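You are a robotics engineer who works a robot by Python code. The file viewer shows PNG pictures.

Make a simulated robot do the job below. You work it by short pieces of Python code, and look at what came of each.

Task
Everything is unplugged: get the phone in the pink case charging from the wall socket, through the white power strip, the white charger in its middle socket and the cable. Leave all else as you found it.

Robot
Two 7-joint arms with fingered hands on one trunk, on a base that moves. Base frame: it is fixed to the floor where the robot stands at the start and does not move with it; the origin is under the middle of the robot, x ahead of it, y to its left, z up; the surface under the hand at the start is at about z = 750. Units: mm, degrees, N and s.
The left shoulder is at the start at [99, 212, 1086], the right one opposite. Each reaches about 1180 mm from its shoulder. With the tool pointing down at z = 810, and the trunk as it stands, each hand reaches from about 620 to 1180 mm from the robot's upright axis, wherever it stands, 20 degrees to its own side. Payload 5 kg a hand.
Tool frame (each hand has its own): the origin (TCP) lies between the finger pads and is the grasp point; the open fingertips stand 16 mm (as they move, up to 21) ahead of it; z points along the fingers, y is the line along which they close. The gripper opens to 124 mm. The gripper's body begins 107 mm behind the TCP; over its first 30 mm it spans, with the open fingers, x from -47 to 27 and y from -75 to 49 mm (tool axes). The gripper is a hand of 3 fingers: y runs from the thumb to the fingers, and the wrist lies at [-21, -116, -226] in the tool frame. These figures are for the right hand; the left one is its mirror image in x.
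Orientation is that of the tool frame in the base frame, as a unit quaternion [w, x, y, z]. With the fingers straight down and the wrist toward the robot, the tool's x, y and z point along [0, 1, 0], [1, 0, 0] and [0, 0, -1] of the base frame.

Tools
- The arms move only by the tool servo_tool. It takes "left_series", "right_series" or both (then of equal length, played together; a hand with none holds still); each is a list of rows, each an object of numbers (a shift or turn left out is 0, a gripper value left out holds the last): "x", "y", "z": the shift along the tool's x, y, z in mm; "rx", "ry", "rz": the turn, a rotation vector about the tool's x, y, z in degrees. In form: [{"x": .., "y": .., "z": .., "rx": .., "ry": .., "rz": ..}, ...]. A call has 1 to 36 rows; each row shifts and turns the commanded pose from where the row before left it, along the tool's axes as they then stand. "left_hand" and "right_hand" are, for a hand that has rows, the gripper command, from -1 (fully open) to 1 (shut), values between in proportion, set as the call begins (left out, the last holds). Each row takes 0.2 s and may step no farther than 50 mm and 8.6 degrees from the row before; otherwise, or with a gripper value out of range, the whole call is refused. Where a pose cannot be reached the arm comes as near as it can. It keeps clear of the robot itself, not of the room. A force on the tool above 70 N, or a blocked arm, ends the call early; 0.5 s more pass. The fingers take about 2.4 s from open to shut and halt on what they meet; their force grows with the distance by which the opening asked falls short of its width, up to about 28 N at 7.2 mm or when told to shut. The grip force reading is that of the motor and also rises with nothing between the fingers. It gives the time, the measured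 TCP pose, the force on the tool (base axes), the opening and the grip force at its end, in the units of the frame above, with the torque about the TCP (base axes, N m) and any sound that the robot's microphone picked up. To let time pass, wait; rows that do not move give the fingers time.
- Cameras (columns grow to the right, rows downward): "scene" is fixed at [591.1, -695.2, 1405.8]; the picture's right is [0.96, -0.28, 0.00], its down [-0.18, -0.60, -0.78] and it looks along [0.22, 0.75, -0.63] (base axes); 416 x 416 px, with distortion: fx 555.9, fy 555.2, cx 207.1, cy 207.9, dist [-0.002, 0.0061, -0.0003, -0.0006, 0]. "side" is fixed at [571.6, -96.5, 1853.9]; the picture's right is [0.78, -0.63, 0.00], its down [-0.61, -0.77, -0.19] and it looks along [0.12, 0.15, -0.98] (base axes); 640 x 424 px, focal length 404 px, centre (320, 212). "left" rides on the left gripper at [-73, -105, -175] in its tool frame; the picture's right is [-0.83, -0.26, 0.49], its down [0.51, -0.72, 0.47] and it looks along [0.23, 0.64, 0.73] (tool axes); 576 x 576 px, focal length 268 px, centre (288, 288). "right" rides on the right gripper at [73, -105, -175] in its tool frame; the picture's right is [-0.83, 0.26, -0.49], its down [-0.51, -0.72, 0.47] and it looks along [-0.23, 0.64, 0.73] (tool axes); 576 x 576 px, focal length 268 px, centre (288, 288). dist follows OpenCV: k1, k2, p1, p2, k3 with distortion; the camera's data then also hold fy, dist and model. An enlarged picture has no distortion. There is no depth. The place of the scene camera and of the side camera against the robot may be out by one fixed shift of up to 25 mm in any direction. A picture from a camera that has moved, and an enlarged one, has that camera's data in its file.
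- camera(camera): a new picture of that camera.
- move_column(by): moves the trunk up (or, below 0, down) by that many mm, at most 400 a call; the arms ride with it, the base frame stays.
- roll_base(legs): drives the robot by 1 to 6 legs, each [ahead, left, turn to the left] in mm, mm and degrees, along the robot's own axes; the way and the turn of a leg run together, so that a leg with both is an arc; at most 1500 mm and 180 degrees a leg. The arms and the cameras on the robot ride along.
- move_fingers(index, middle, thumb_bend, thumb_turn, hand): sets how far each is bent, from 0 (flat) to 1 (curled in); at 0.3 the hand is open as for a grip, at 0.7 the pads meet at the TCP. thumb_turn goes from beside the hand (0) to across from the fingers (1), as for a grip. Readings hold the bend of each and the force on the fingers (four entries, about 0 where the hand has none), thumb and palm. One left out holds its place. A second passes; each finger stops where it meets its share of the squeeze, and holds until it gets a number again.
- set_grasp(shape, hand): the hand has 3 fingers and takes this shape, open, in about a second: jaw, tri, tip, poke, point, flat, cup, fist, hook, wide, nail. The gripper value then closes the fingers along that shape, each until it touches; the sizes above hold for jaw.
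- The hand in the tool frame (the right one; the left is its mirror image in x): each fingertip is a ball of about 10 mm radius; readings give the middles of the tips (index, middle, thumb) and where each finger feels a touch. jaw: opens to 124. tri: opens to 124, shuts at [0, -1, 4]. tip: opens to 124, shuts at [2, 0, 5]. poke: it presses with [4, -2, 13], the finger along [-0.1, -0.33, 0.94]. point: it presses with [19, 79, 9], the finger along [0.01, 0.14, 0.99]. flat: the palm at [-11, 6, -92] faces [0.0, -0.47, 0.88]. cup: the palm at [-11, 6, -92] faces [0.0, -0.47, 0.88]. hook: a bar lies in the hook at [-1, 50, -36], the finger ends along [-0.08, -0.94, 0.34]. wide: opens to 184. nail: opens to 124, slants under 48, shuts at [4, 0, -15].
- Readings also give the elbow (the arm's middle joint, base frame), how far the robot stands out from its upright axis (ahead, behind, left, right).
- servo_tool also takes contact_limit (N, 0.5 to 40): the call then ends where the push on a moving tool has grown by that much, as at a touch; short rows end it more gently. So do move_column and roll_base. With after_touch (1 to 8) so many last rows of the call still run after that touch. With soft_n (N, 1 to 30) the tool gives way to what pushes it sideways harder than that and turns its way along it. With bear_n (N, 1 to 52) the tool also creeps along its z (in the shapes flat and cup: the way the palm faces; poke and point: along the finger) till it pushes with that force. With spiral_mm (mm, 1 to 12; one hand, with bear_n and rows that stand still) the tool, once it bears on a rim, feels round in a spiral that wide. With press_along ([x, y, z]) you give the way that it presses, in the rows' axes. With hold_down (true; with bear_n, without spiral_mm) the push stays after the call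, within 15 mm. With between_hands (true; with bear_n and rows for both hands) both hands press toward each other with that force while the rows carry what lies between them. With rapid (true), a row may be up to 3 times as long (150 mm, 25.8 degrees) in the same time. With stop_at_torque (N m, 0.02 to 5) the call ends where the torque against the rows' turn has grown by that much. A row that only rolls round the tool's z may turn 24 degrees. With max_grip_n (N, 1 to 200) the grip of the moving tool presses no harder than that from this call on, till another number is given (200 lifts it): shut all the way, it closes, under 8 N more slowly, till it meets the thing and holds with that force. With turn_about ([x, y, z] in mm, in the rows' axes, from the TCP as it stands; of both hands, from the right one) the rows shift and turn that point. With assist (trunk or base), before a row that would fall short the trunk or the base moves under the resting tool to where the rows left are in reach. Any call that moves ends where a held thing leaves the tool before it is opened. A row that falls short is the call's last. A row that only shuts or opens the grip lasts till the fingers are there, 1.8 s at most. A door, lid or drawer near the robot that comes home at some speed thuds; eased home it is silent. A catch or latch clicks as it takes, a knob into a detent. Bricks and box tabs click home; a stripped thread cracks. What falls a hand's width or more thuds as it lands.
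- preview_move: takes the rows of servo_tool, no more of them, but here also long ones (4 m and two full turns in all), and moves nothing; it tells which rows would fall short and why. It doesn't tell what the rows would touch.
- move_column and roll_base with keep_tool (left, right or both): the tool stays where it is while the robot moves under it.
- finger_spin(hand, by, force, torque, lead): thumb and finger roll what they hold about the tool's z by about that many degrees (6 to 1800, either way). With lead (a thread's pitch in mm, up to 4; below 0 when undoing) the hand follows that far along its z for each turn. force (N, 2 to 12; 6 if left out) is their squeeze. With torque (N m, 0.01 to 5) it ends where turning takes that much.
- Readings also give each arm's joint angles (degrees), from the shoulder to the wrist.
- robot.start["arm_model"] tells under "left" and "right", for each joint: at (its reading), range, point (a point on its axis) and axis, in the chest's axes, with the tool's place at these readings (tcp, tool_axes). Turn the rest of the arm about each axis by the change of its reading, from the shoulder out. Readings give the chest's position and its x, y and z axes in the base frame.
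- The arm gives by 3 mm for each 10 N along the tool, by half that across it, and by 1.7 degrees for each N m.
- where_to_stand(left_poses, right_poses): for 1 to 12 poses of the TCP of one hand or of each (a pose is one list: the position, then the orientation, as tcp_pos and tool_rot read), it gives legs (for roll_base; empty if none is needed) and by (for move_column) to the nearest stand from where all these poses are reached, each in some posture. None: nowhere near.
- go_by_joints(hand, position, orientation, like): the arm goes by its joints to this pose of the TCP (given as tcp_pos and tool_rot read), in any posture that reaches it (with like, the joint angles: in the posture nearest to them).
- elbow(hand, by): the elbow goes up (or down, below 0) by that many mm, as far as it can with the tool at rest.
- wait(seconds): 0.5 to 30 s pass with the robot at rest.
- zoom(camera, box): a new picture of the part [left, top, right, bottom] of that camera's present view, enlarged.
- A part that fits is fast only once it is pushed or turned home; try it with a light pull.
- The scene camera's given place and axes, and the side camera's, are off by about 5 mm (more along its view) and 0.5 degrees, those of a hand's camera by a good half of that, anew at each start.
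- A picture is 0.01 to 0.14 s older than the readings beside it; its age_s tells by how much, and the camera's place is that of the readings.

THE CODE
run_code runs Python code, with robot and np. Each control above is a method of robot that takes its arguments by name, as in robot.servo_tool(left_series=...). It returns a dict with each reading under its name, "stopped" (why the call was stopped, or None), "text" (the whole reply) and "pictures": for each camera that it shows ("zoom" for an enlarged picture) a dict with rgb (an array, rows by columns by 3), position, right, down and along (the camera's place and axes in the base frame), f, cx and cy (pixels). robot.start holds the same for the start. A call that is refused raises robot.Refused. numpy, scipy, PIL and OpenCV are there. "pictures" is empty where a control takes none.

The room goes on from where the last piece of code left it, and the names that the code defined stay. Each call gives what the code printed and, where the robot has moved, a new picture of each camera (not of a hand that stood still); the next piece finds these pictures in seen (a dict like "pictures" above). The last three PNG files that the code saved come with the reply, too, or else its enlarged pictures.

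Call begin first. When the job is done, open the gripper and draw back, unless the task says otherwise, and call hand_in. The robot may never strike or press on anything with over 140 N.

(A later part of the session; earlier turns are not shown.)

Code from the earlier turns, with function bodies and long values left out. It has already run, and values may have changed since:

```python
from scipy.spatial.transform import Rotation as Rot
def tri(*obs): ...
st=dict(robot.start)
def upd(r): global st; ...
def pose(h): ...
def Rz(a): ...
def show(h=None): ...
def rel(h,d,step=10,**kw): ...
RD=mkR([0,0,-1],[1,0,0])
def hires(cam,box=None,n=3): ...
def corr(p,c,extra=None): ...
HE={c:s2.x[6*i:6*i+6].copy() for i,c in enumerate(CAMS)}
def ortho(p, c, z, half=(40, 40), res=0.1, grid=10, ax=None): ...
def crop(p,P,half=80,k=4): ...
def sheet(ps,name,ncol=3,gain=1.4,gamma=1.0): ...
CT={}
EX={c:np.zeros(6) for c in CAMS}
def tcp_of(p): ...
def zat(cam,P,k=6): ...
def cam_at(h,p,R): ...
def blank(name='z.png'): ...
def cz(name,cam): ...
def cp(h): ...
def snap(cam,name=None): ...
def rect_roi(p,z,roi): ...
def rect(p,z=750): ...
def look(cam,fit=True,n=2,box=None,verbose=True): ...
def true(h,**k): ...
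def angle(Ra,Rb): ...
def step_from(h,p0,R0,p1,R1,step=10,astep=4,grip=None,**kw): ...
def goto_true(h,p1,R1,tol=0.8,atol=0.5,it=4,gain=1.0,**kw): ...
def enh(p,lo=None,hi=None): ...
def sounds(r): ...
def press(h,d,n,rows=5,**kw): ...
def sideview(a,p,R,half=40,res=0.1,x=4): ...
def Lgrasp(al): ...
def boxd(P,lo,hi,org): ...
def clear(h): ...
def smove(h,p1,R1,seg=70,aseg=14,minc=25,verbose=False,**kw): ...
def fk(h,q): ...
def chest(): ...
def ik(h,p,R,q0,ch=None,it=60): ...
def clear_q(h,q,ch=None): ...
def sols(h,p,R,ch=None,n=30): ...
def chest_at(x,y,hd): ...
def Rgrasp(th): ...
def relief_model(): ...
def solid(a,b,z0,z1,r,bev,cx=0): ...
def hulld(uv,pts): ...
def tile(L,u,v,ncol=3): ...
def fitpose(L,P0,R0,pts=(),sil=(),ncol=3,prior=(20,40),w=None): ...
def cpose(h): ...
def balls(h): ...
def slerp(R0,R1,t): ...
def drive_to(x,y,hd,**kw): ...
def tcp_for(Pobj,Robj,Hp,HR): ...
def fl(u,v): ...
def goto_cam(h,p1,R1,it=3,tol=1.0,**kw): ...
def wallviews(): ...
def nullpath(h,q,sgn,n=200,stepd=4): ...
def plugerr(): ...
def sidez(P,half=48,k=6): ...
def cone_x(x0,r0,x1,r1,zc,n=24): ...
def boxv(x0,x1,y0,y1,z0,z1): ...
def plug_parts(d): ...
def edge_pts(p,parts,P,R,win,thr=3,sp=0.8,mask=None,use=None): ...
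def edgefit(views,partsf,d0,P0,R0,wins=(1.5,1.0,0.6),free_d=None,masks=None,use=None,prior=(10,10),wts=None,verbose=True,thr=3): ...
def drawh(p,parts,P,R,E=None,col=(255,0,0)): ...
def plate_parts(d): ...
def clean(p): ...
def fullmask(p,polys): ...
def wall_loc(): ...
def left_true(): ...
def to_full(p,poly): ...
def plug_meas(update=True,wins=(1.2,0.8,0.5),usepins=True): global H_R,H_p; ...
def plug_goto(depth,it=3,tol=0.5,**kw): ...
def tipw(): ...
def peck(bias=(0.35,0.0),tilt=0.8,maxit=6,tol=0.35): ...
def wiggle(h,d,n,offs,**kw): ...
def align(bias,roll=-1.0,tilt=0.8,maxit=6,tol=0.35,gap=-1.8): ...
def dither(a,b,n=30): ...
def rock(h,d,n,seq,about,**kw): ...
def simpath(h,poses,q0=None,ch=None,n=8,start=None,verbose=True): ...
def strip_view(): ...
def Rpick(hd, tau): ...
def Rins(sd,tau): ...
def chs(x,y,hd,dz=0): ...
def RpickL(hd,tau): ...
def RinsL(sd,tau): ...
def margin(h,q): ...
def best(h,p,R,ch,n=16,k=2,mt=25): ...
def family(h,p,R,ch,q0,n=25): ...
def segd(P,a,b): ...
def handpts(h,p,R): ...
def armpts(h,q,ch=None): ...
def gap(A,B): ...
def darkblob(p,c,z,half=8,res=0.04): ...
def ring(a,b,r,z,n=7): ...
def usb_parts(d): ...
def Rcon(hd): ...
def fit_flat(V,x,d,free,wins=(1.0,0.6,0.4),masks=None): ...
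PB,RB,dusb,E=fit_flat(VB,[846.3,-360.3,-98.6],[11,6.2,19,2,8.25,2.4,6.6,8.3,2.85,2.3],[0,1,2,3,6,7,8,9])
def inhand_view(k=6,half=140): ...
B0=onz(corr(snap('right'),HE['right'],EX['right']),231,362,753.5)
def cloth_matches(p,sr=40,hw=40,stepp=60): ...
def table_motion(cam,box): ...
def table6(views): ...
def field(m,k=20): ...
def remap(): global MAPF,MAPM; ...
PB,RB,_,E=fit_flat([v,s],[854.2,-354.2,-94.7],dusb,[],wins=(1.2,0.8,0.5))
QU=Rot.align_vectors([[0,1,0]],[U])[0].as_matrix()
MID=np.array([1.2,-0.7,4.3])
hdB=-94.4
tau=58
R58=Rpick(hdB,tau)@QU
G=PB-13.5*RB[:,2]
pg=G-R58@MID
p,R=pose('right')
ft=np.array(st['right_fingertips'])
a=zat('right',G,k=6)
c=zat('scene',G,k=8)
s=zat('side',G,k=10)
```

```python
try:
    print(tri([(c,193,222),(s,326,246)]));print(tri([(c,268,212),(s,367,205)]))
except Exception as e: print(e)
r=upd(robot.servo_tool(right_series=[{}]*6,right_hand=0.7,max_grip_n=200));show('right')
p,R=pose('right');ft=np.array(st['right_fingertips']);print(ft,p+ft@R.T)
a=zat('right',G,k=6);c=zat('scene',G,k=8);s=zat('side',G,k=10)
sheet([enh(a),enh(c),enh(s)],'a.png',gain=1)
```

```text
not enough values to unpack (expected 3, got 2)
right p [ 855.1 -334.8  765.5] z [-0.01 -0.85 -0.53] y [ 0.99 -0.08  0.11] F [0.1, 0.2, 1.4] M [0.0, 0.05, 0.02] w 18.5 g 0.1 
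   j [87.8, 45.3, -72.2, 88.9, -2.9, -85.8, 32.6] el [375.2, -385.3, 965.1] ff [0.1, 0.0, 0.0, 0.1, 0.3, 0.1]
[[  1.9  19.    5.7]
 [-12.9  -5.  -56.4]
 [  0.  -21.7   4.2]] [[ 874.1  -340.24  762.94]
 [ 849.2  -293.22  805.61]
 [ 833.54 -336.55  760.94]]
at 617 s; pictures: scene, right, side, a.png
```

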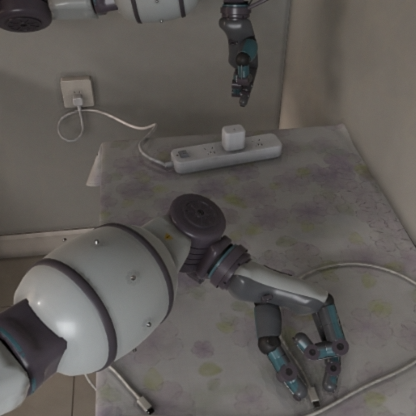

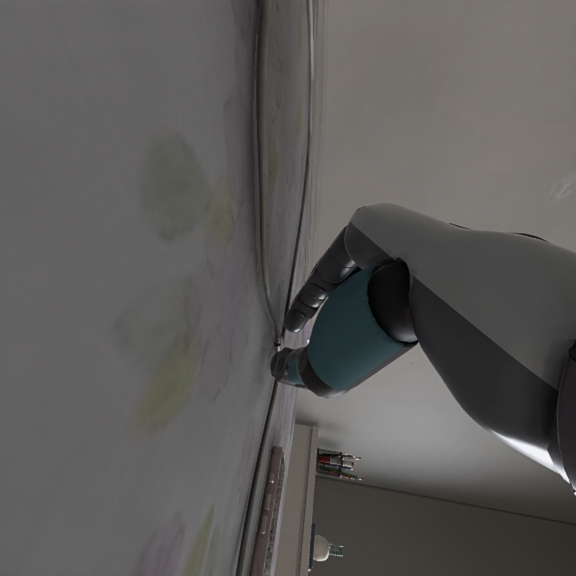

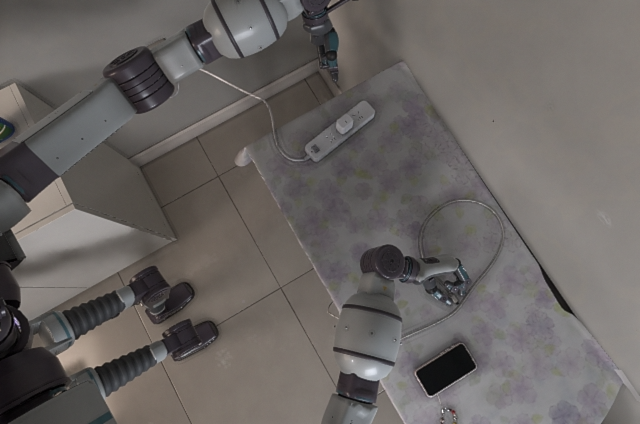

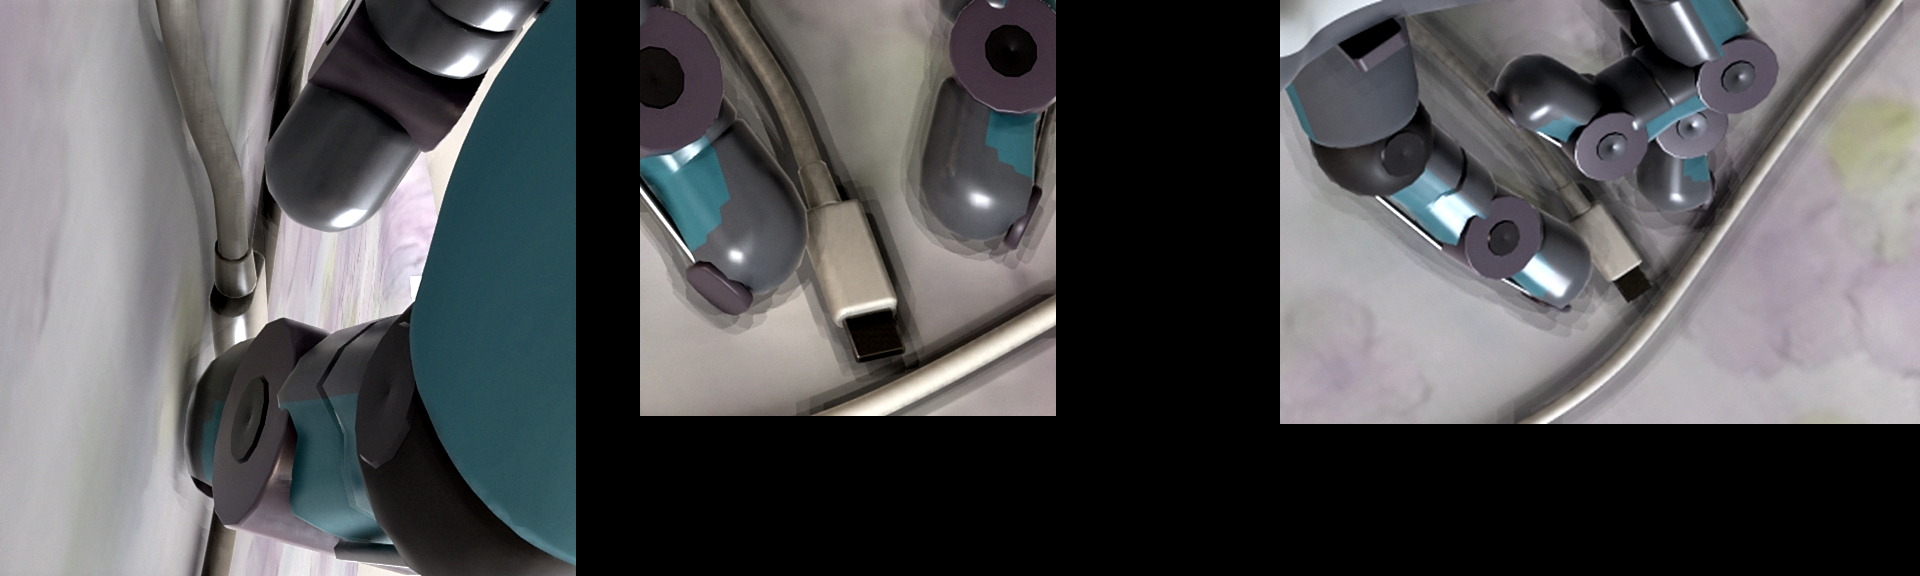

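```python
print('thumb',tri((c,106,235),(s,279,273)));print('index',tri((c,340,183),(s,392,179),(a,325,173)))
print('relief',tri((c,181,185),(s,292,200),(a,235,268)))
print('nail th',tri((c,104,310),(s,286,308)))
print(st.get('right_touch'),[l for l in st['text'].split('\n') if 'touch' in l or 'finger' in l])
```

```text
thumb (array([ 835.96, -341.14,  763.01]), array([0.12, 0.12]))
index (array([ 875.96, -342.13,  761.7 ]), array([0.36, 0.14, 0.25]))
relief (array([ 854.03, -331.09,  753.5 ]), array([0.72, 0.48, 0.36]))
nail th (array([ 832.53, -350.17,  757.21]), array([0.27, 0.27]))
[None, None, [3.9, -25.4, 16.9]] ['left_finger forces: [0.1, 0.0, 0.1, 0.0, 0.0, 0.1]', 'left_fingertips: [[-3.9, 1.0, 3.8], [12.5, -3.9, -55.8], [-8.5, -3.4, -50.3]]', 'right_finger forces: [0.1, 0.0, 0.0, 0.1, 0.3, 0.1]', 'right_fingertips: [[1.9, 19.0, 5.7], [-12.9, -5.0, -56.4], [0.0, -21.7, 4.2]]', 'right_touch: [-, -, [3.9, -25.4, 16.9]]']
at 617 s; pictures: none, as the robot has not moved
```

```python
rel('right',[0,0,45],step=8)
smove('right',[860,-470,830],Rz(-5)@RD);show('right')
upd(robot.set_grasp(shape='nail',hand='right'));upd(robot.servo_tool(right_series=[{}]*2,right_hand=0.68))
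v=look('right')
ph=corr(hires('right',[100,280,388,568],n=2),HE['right'],EX['right'])
sheet([ortho(ph,[760,-410],761,half=(120,90),res=0.25,grid=20),enh(ph)],'a.png',gain=1)
```

```text
right p [ 862.2 -467.9  828.9] z [-0.01 -0.   -1.  ] y [ 1.   -0.08 -0.01] F [1.1, -0.3, -0.1] M [0.02, -0.01, 0.0] w 20.2 g 0.0 
   j [87.9, 58.4, -48.0, 71.4, 65.3, -58.8, 7.1] el [304.2, -456.0, 1029.1] ff [0.0, 0.1, 0.0, 0.0, 0.0, 0.1]
locate right 53 med 0.061 corr [-0.16  1.63 -0.59  0.06 -0.04  0.03]
at 628 s; pictures: scene, right, side
```

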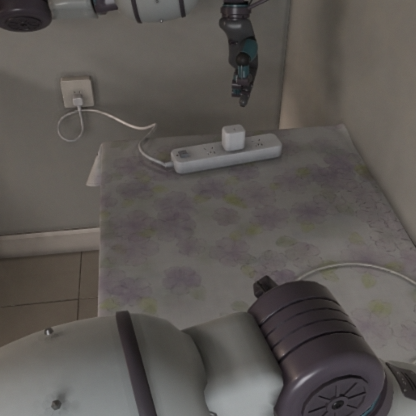

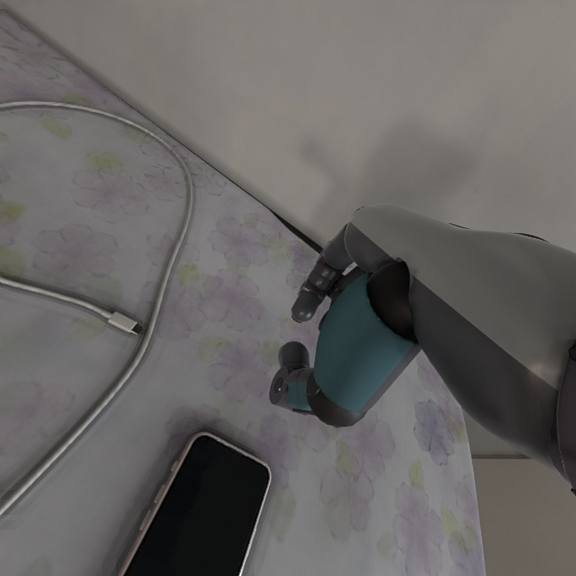

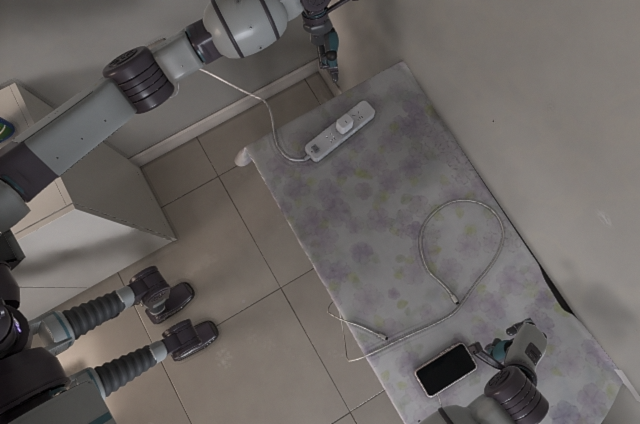

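```python
sheet([ortho(v,[790,-390],761,half=(110,90),res=0.25,grid=20)],'c.png',gain=1)
```

```text
at 628 s; pictures: c.png
```

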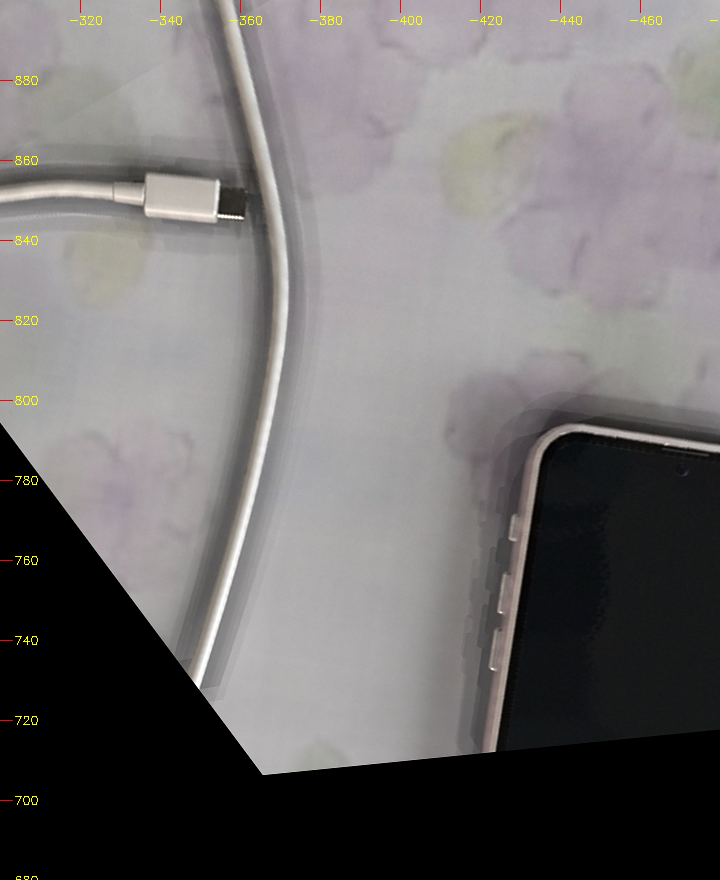

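```python
vv=clean(enh(crop(zat('right',B0,k=6),B0,half=150,k=2)))
PB,RB,_,E=fit_flat([vv],[854.4,-353.5,-94.4],dusb,[],wins=(1.2,0.8,0.5));hdB=np.degrees(np.arctan2(RB[1,2],RB[0,2]))
upd(robot.servo_tool(right_series=[{}]*2,right_hand=0.76));ft=np.array(st['right_fingertips']);print(ft,st['right_width'])
UN=np.array([2.6,30,1.8]);UN/=np.linalg.norm(UN);QN=Rot.align_vectors([[0,1,0]],[UN])[0].as_matrix();MN=np.array([3.8,-1.0,-15])
RpB=Rpick(hdB,0)@QN
G=PB-11*RB[:,2];G[2]=761;pg=G-RpB@MN
smove('right',pg+[0,0,35],RpB)
p,R=goto_true('right',pg+[0,0,10],RpB,tol=0.6,it=3,step=10)
r=step_from('right',p,R,pg+[0,0,-3],RpB,step=1,contact_limit=1.5);show('right')
p,R=true('right',verbose=False);ft=np.array(st['right_fingertips']);print(p-pg,p+ft@R.T,[l for l in st['text'].split('\n') if 'touch' in l])
a=zat('right',G,k=6);c=zat('scene',G,k=8)
sheet([enh(a),enh(c),drawh(vv,usb_parts(dusb),PB,RB)],'b.png',gain=1)
```

```text
med 0.11443157408680352 [ 853.78 -353.65  -94.48] [10.63  7.34 18.72  3.07  8.25  2.4   7.13  7.59  2.83  2.44]
[[  5.   16.6 -14.5]
 [-12.9  -5.  -56.4]
 [  3.2 -18.6 -16.2]] 15.2
  right err [  0.12  -0.21 -27.19] 0.16
  right err [-0.62  0.39  0.53] 0.06
  right err [-0.52  0.51 -0.25] 0.1
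  right err [-0.44  0.46  0.71] 0.1
STOPPED stopped in row 13 (right hand): the force on the tool changed by as much as was asked; the commanded pose now lies on the row's line, as far along as the tool got
right p [ 855.2 -346.6  745.5] z [ 0.05 -0.   -1.  ] y [ 0.99 -0.16  0.05] F [-0.2, 0.2, -0.4] M [0.03, 0.02, 0.04] w 15.7 g 0.1 
   j [79.8, 56.5, -51.5, 85.3, 47.5, -54.1, 33.5] el [295.2, -442.7, 982.2] ff [0.0, 0.1, 0.0, 0.0, 0.0, 0.0]
STOPPED stopped in row 13 (right hand): the force on the tool changed by as much as was asked; the commanded pose now lies on the row's line, as far along as the tool got
[-0.77 -0.03 -0.19] [[ 873.04 -345.01  761.45]
 [ 845.09 -358.34  801.9 ]
 [ 837.88 -341.19  762.57]] []
at 636 s; pictures: scene, right, side, b.png
```

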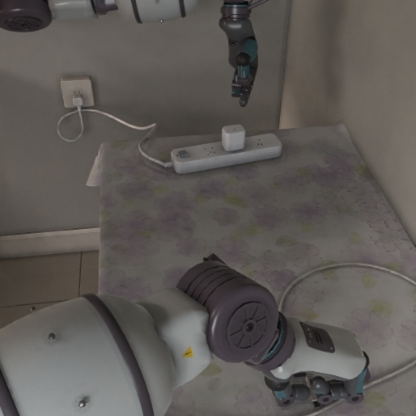

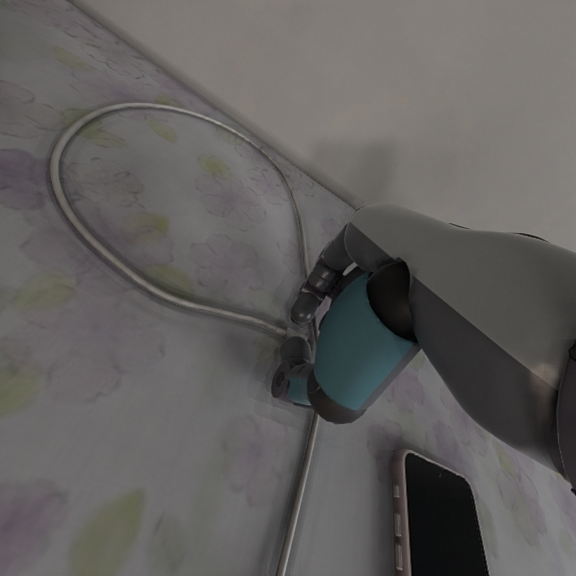

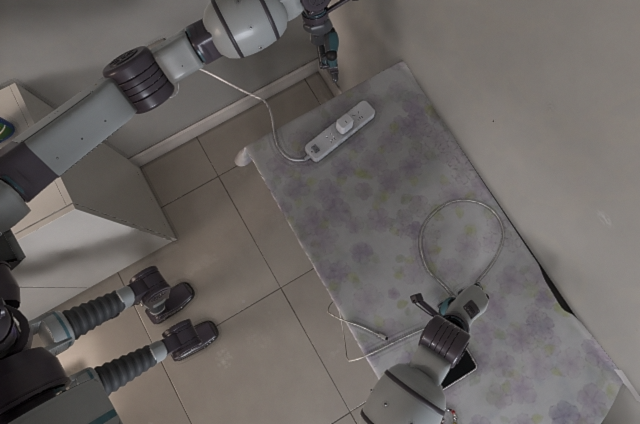

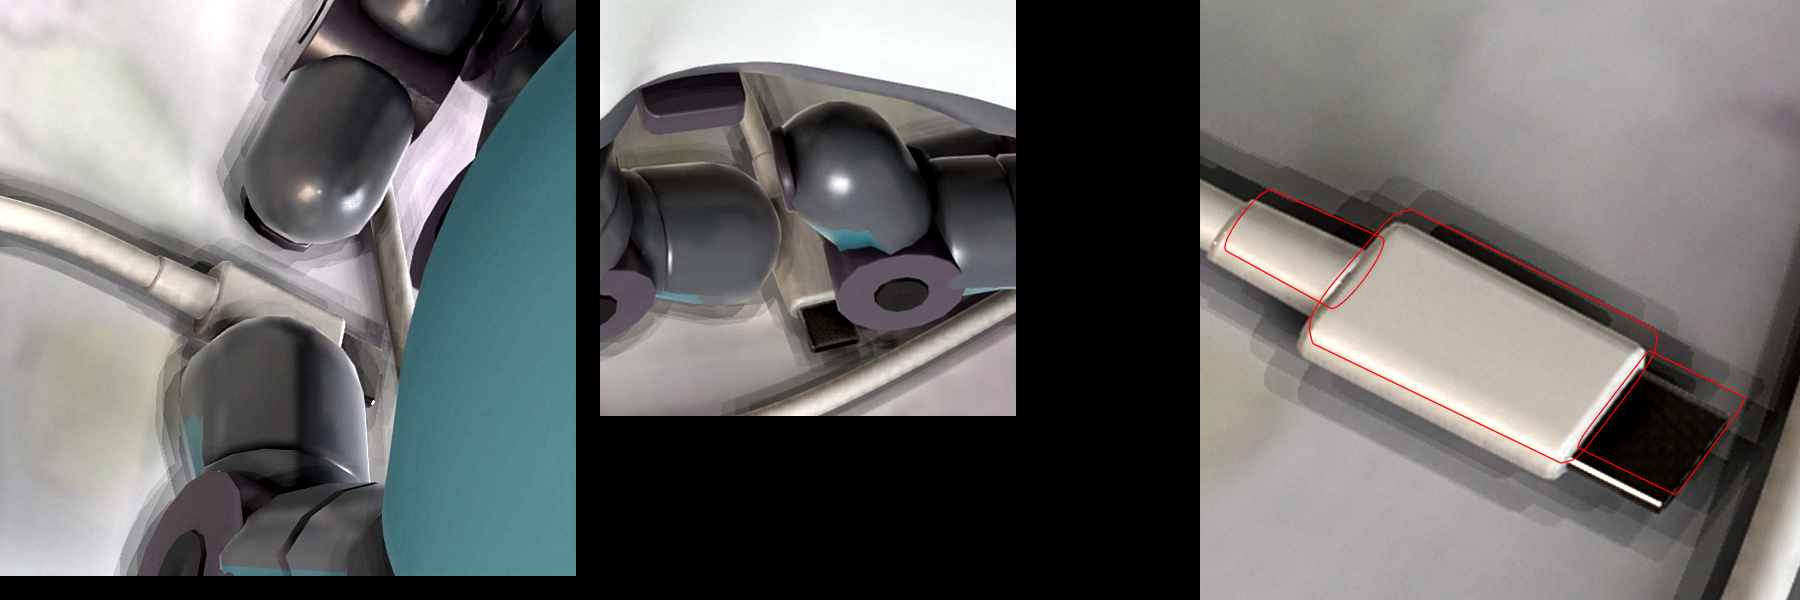

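```python
def touch(h):
    return [l for l in st['text'].split('\n') if l.startswith(h+'_touch')]
rel('right',[-1.8,0,0.5],step=1)
r=press('right',[0,0,-1],2.5,rows=5);print(st['right_ft_force'],touch('right'))
p,R=true('right',verbose=False);ft=np.array(st['right_fingertips']);print(p+ft@R.T)
r=press('right',[0,0,-1],2.5,rows=10,right_hand=1,max_grip_n=6);show('right');print(touch('right'))
p,R=true('right',verbose=False);ft=np.array(st['right_fingertips']);print(p+ft@R.T,ft)
a0=zat('right',G,k=6)
rel('right',[0,0,14],step=4);show('right');print(touch('right'))
a=zat('right',G+[0,0,12],k=6);c=zat('scene',G+[0,0,8],k=8)
sheet([enh(a0),enh(a),enh(c)],'a.png',gain=1)
```

```text
[-0.4, 0.4, 3.8] []
[[ 871.24 -344.87  760.86]
 [ 843.27 -358.22  801.3 ]
 [ 836.08 -341.06  761.97]]
right p [ 853.1 -346.6  746.3] z [ 0.05 -0.   -1.  ] y [ 0.98 -0.17  0.05] F [1.3, -1.2, 2.9] M [0.02, -0.04, -0.02] w 2.9 g 6.0 
   j [79.5, 56.6, -51.4, 85.6, 47.4, -54.1, 33.7] el [295.1, -445.0, 984.4] ff [4.8, 0.0, 0.0, 0.0, 5.0, 0.0]
['right_touch: [[1.5, 4.0, -6.3], -, [0.1, -5.6, -6.6]]']
[[ 865.06 -342.55  761.2 ]
 [ 843.38 -358.21  815.77]
 [ 839.96 -341.67  760.42]] [[  6.   11.1 -14.3]
 [-12.9  -4.2 -70. ]
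 [  2.7 -13.8 -15.1]]
right p [ 853.4 -346.8  759.2] z [ 0.05 -0.   -1.  ] y [ 0.98 -0.17  0.05] F [0.3, -0.4, -0.4] M [-0.02, 0.03, 0.01] w 2.5 g 5.6 
   j [80.1, 56.9, -50.9, 86.2, 47.9, -55.2, 33.5] el [292.4, -446.9, 991.1] ff [5.0, 0.0, 0.0, 0.0, 5.0, 0.0]
['right_touch: [[0.8, 4.5, -6.2], -, [-0.1, -6.4, -7.1]]']
at 641 s; pictures: scene, right, side, a.png
```

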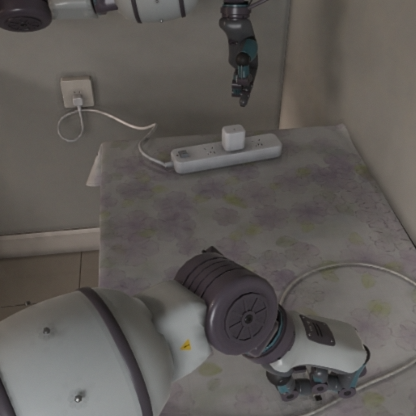

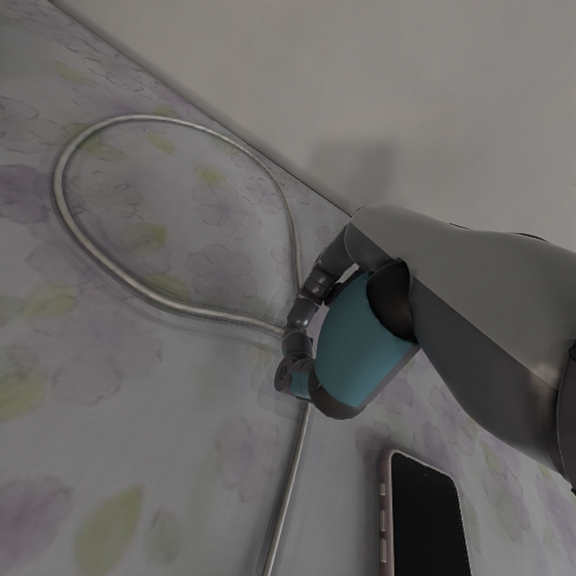

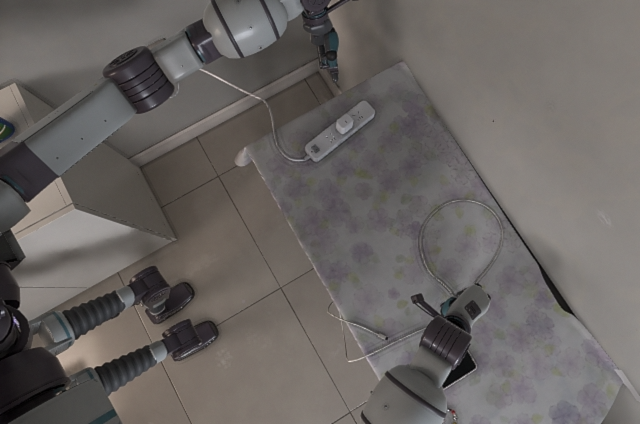

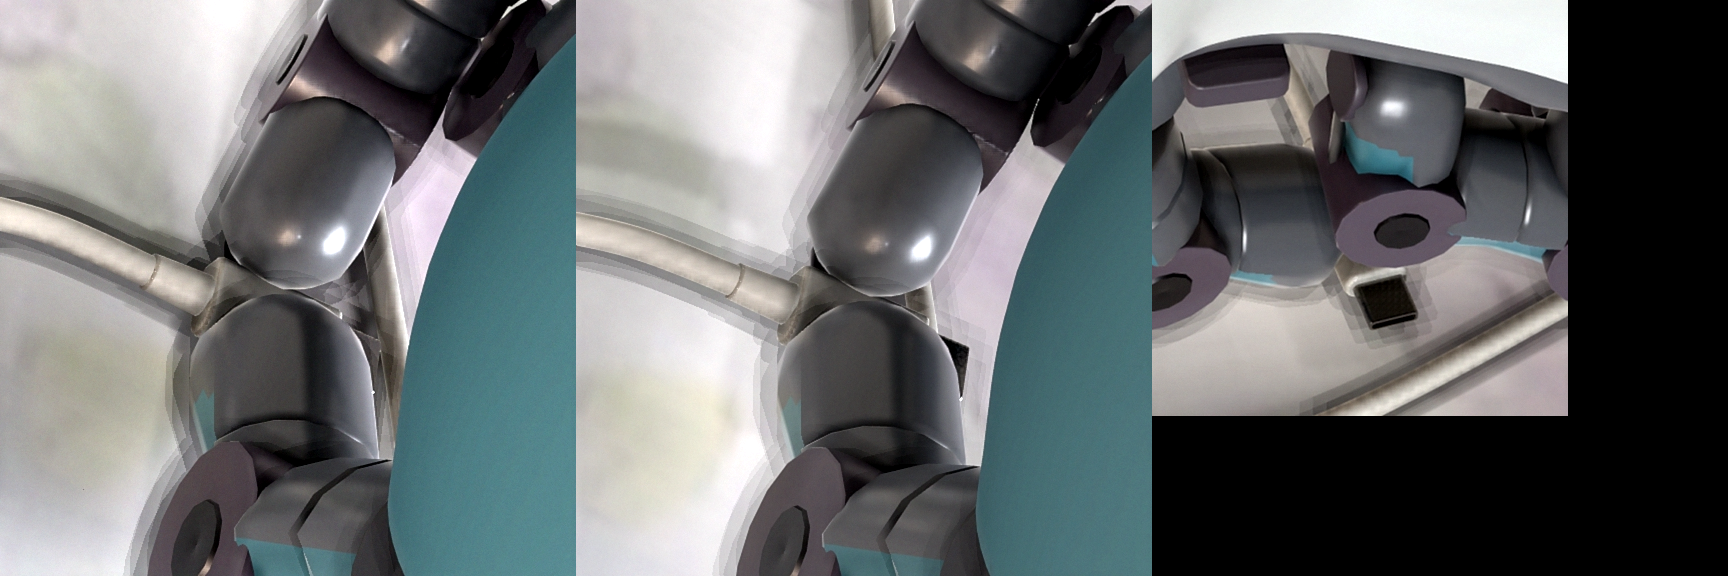

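```python
Hp=R.T@(np.array([852.6,-353.6,753.5])-p);HR=R.T@Rcon(-94.5);print(Hp)
hd2=-125;Rt_=Rcon(hd2);Pt=np.array([788.0,-437.0,771.5])
pT,RT=tcp_for(Pt,Rt_,Hp,HR)
rel('right',[0,0,5],step=3)
ok=smove('right',pT+6*Rt_[:,2],RT,seg=40,step=6,astep=2);show('right');print(touch('right'))
if ok:
    p,R=true('right');step_from('right',p,R,pT,RT,step=3)
p,R=true('right');print(p-pT)
a=zat('right',Pt,k=4);s=zat('side',Pt,k=5)
sheet([enh(a),enh(s)],'b.png',gain=1)
```

```text
[-6.99  0.18 -7.31]
right p [ 788.3 -438.2  765. ] z [ 0.06 -0.03 -1.  ] y [ 0.76 -0.64  0.06] F [0.6, -0.8, 0.3] M [-0.02, -0.03, -0.02] w 2.5 g 6.1 
   j [74.4, 63.1, -47.3, 92.7, 34.3, -68.6, 65.3] el [243.2, -473.0, 1000.8] ff [5.0, 0.0, 0.0, 0.0, 5.1, 0.0]
['right_touch: [[0.9, 4.6, -5.7], -, [0.5, -6.6, -7.1]]']
locate right 31 med 0.169 corr [-1.87  0.03  1.3   0.58 -0.06  0.22]
locate right 26 med 0.133 corr [ 0.45 -0.15  1.95  0.42  0.07  0.15]
[-0.48  0.33  0.05]
at 649 s; pictures: scene, right, side, b.png
```

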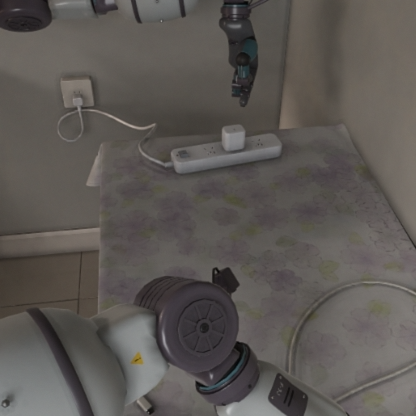

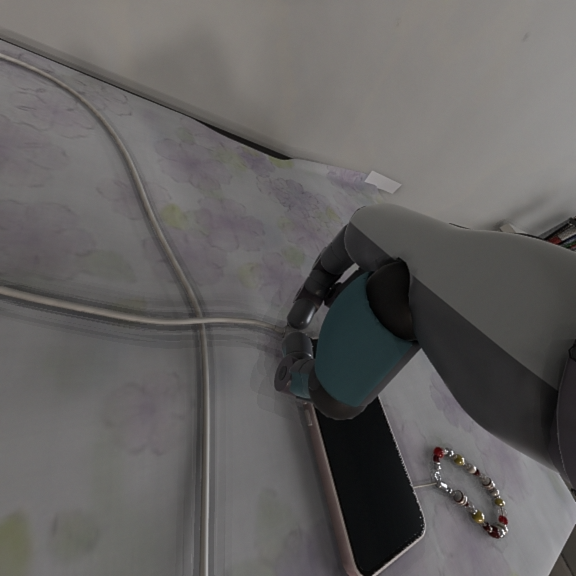

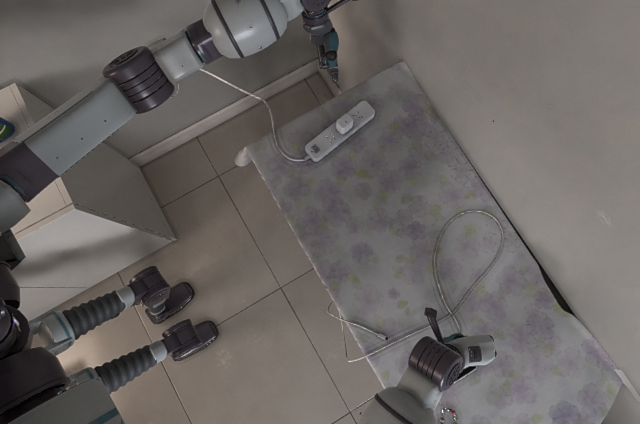

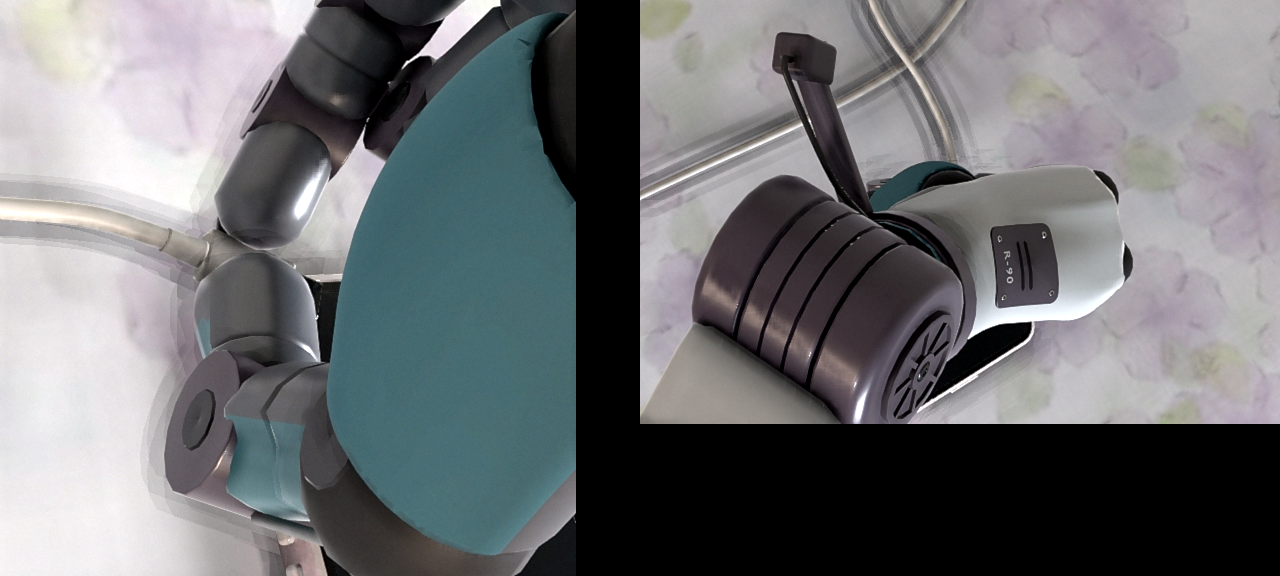

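```python
r=rel('right',1.5*Rt_[:,2]+[0,0,-7.5],step=1,contact_limit=1.5);show('right');print(touch('right'))
EX['right']=np.zeros(6);a0=zat('right',Pt,k=5)
r=upd(robot.servo_tool(right_series=[{}]*5,right_hand=0.62));print(sounds(r))
a1=zat('right',Pt,k=5)
rel('right',[0,0,30],step=5)
p,R=pose('right');smove('right',p+[10,-60,30],Rz(-5)@RD)
look('right')
a2=zat('right',Pt-[0,0,7],k=5)
sheet([enh(a0),enh(a1),enh(a2)],'a.png',gain=1)
```

```text
right p [ 790.9 -434.   756.9] z [ 0.04 -0.04 -1.  ] y [ 0.76 -0.65  0.06] F [-0.4, 0.0, 0.7] M [0.0, 0.0, 0.0] w 2.0 g 6.2 
   j [74.5, 62.0, -47.6, 92.0, 33.3, -69.5, 65.2] el [247.1, -468.2, 995.4] ff [5.4, 0.0, 0.1, 0.0, 5.4, 0.0]
['right_touch: [[3.4, 2.4, -7.8], -, [3.8, -6.0, -8.5]]']
[]
locate right 41 med 0.15 corr [ 0.26  1.76 -1.83  0.01 -0.36  0.01]
at 658 s; pictures: scene, right, side, a.png
```

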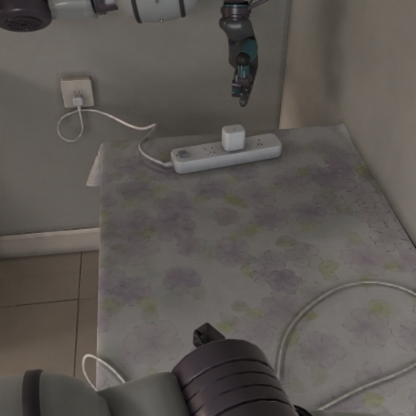

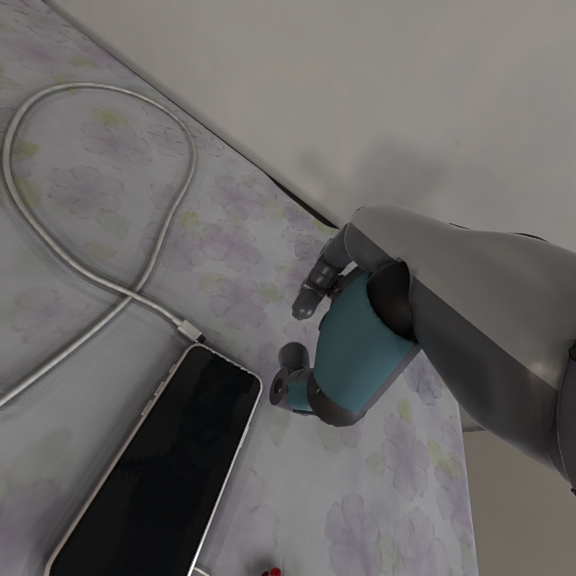

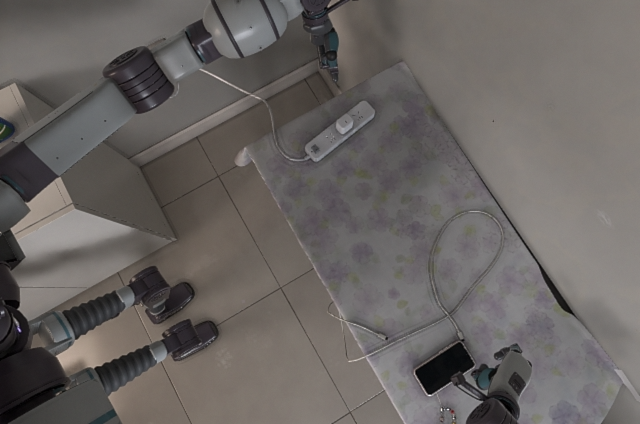

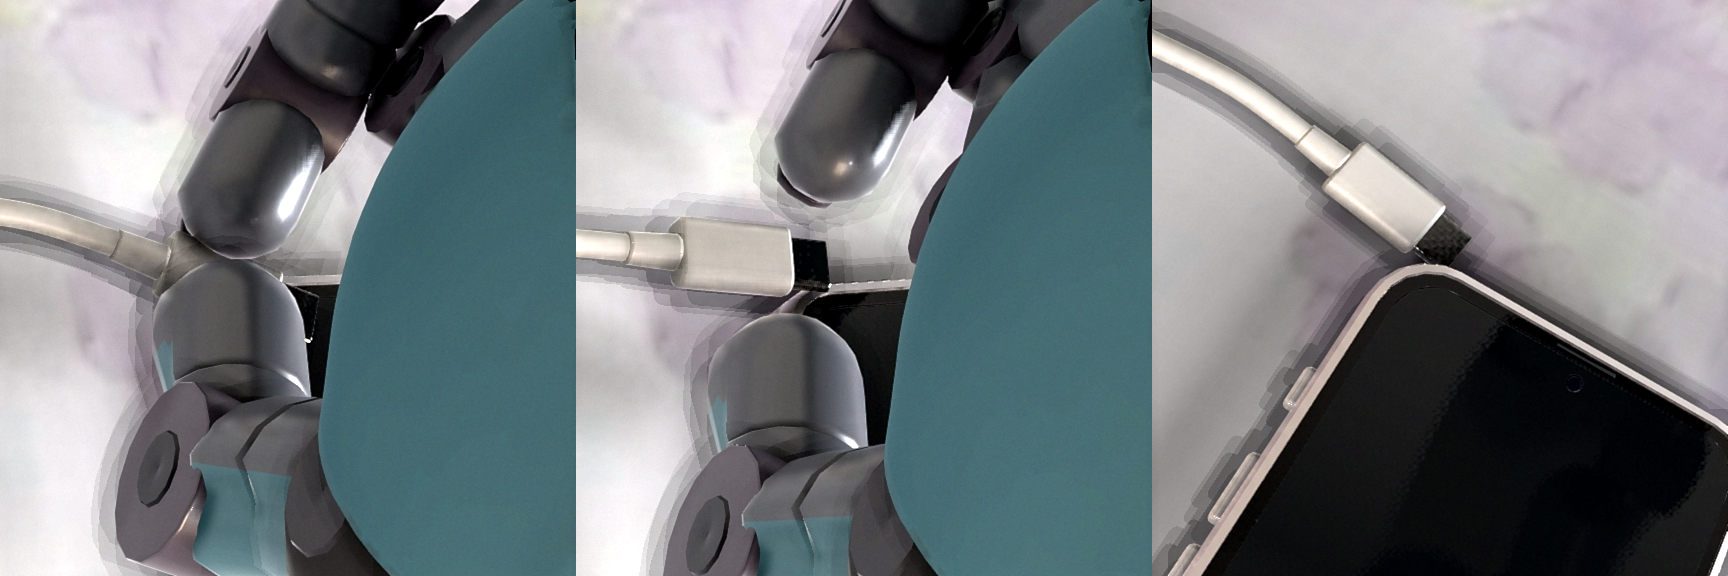

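```python
EX['right']=np.zeros(6)
B0=np.array([802,-425,757.])
v1=clean(enh(crop(zat('right',B0,k=6),B0,half=170,k=2)));v2=clean(enh(crop(zat('side',B0,k=8),B0,half=85,k=4)))
smove('right',pose('right')[0]+[90,-30,0],Rz(10)@RD)
v3=clean(enh(crop(zat('right',B0,k=6),B0,half=170,k=2)))
sheet([v1,v2,v3],'b.png',gain=1)
```

```text
at 660 s; pictures: scene, right, side
```

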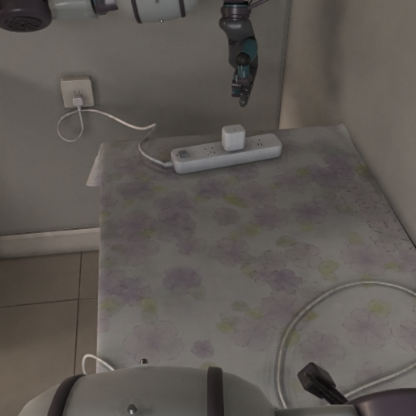

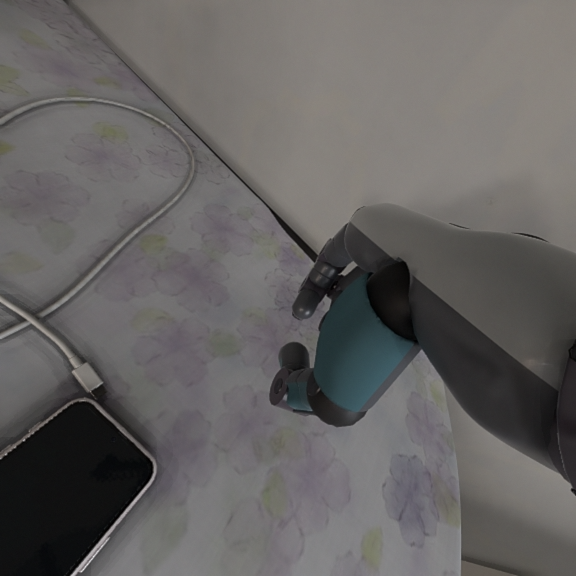

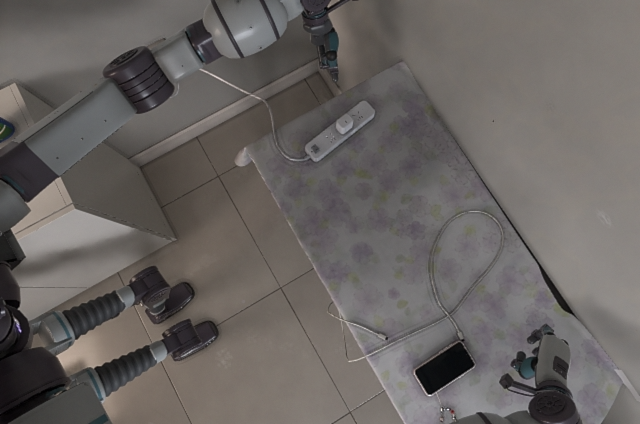

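```python
import itertools,os
_cnt=itertools.count()
def out(L,**k):
    k.setdefault('gain',1);sheet(L,'v%d.png'%next(_cnt),**k)
out([v1,v2,v3])
```

```text
at 660 s; pictures: none, as the robot has not moved
```

```python
print([v['rgb'].shape for v in (v1,v2,v3)],os.getcwd(),[(f,os.path.getsize(f)) for f in os.listdir('.') if f.endswith('.png')][:20])
out([v1,v2]);out([v3])
```

```text
[(680, 680, 3), (680, 680, 3), (680, 680, 3)] /workdir/runs/start0 [('a.png', 1181567), ('v0.png', 1097978), ('c.png', 510992), ('b.png', 1097978)]
at 660 s; pictures: v1.png, v2.png
```

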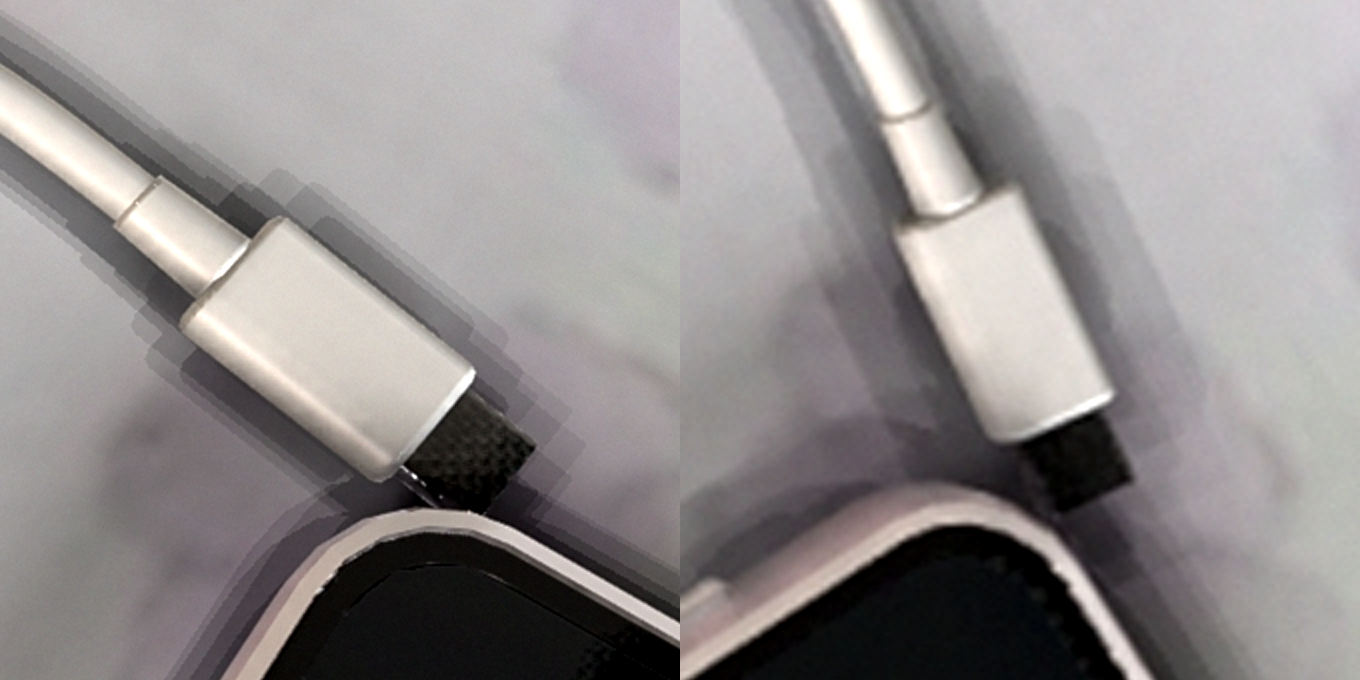

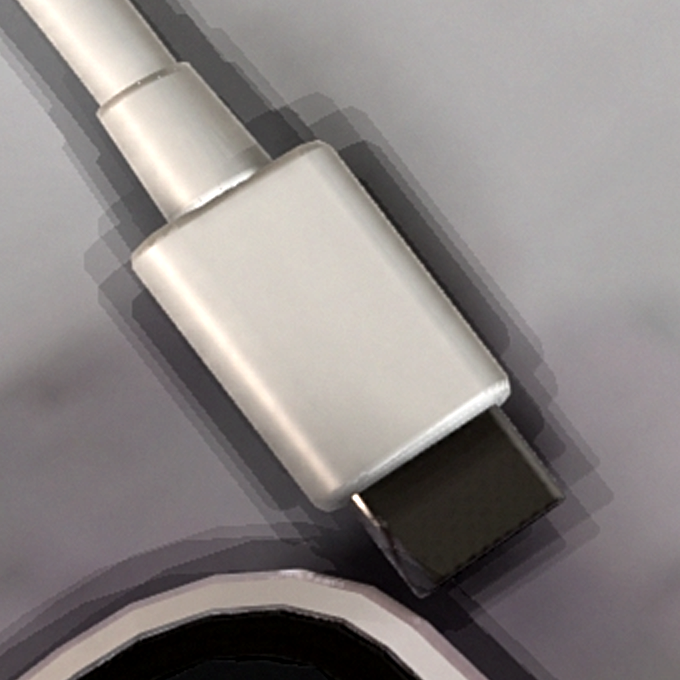

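```python
remap();look('right')
v3=clean(enh(crop(zat('right',B0,k=6),B0,half=170,k=2)))
out([v3])
print(v3['position'],v2['position'])
```

```text
locate right 51 med 0.032 corr [ 0.52 -0.24  0.25  0.05 -0.02  0.03]
[ 771.89 -472.6   989.47] [ 590.56 -107.97 1845.7 ]
at 660 s; pictures: v3.png
```

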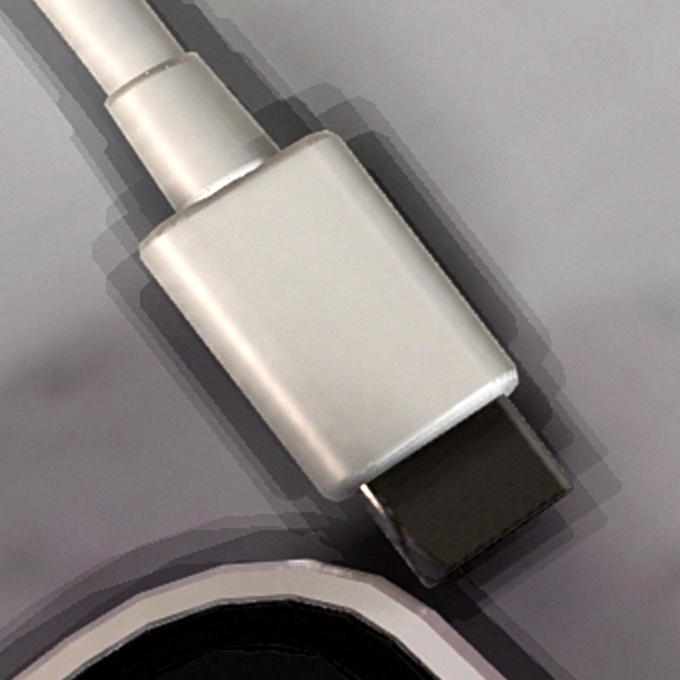

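```python
print(tri((v3,146,78),(v2,227,112)),tri((v3,500,535),(v2,417,497)))
P0=tri((v3,440,440),(v2,378,425))[0];print(P0)
PB,RB,_,E=edgefit([v3,v2],usb_parts,dusb,P0-[0,0,1.5],Rcon(-104),wins=(1.0,0.6,0.4),prior=(3,6))
print(PB,RB)
out([drawh(v,usb_parts(dusb),PB,RB,e) for v,e in zip([v3,v2],E)])
```

```text
(array([ 807.23, -406.13,  755.97]), array([0.09, 0.09])) (array([ 799.17, -438.7 ,  753.51]), array([0.16, 0.16]))
[ 800.89 -432.49  753.68]
edgefit n [106, 102] med 0.039 dP [0.08 0.63 0.23] dR [ 6.14 -0.19 -0.29]
[ 800.96 -431.86  752.41] [[ 0.97 -0.   -0.25]
 [-0.25 -0.11 -0.96]
 [-0.02  0.99 -0.1 ]]
at 660 s; pictures: v4.png
```

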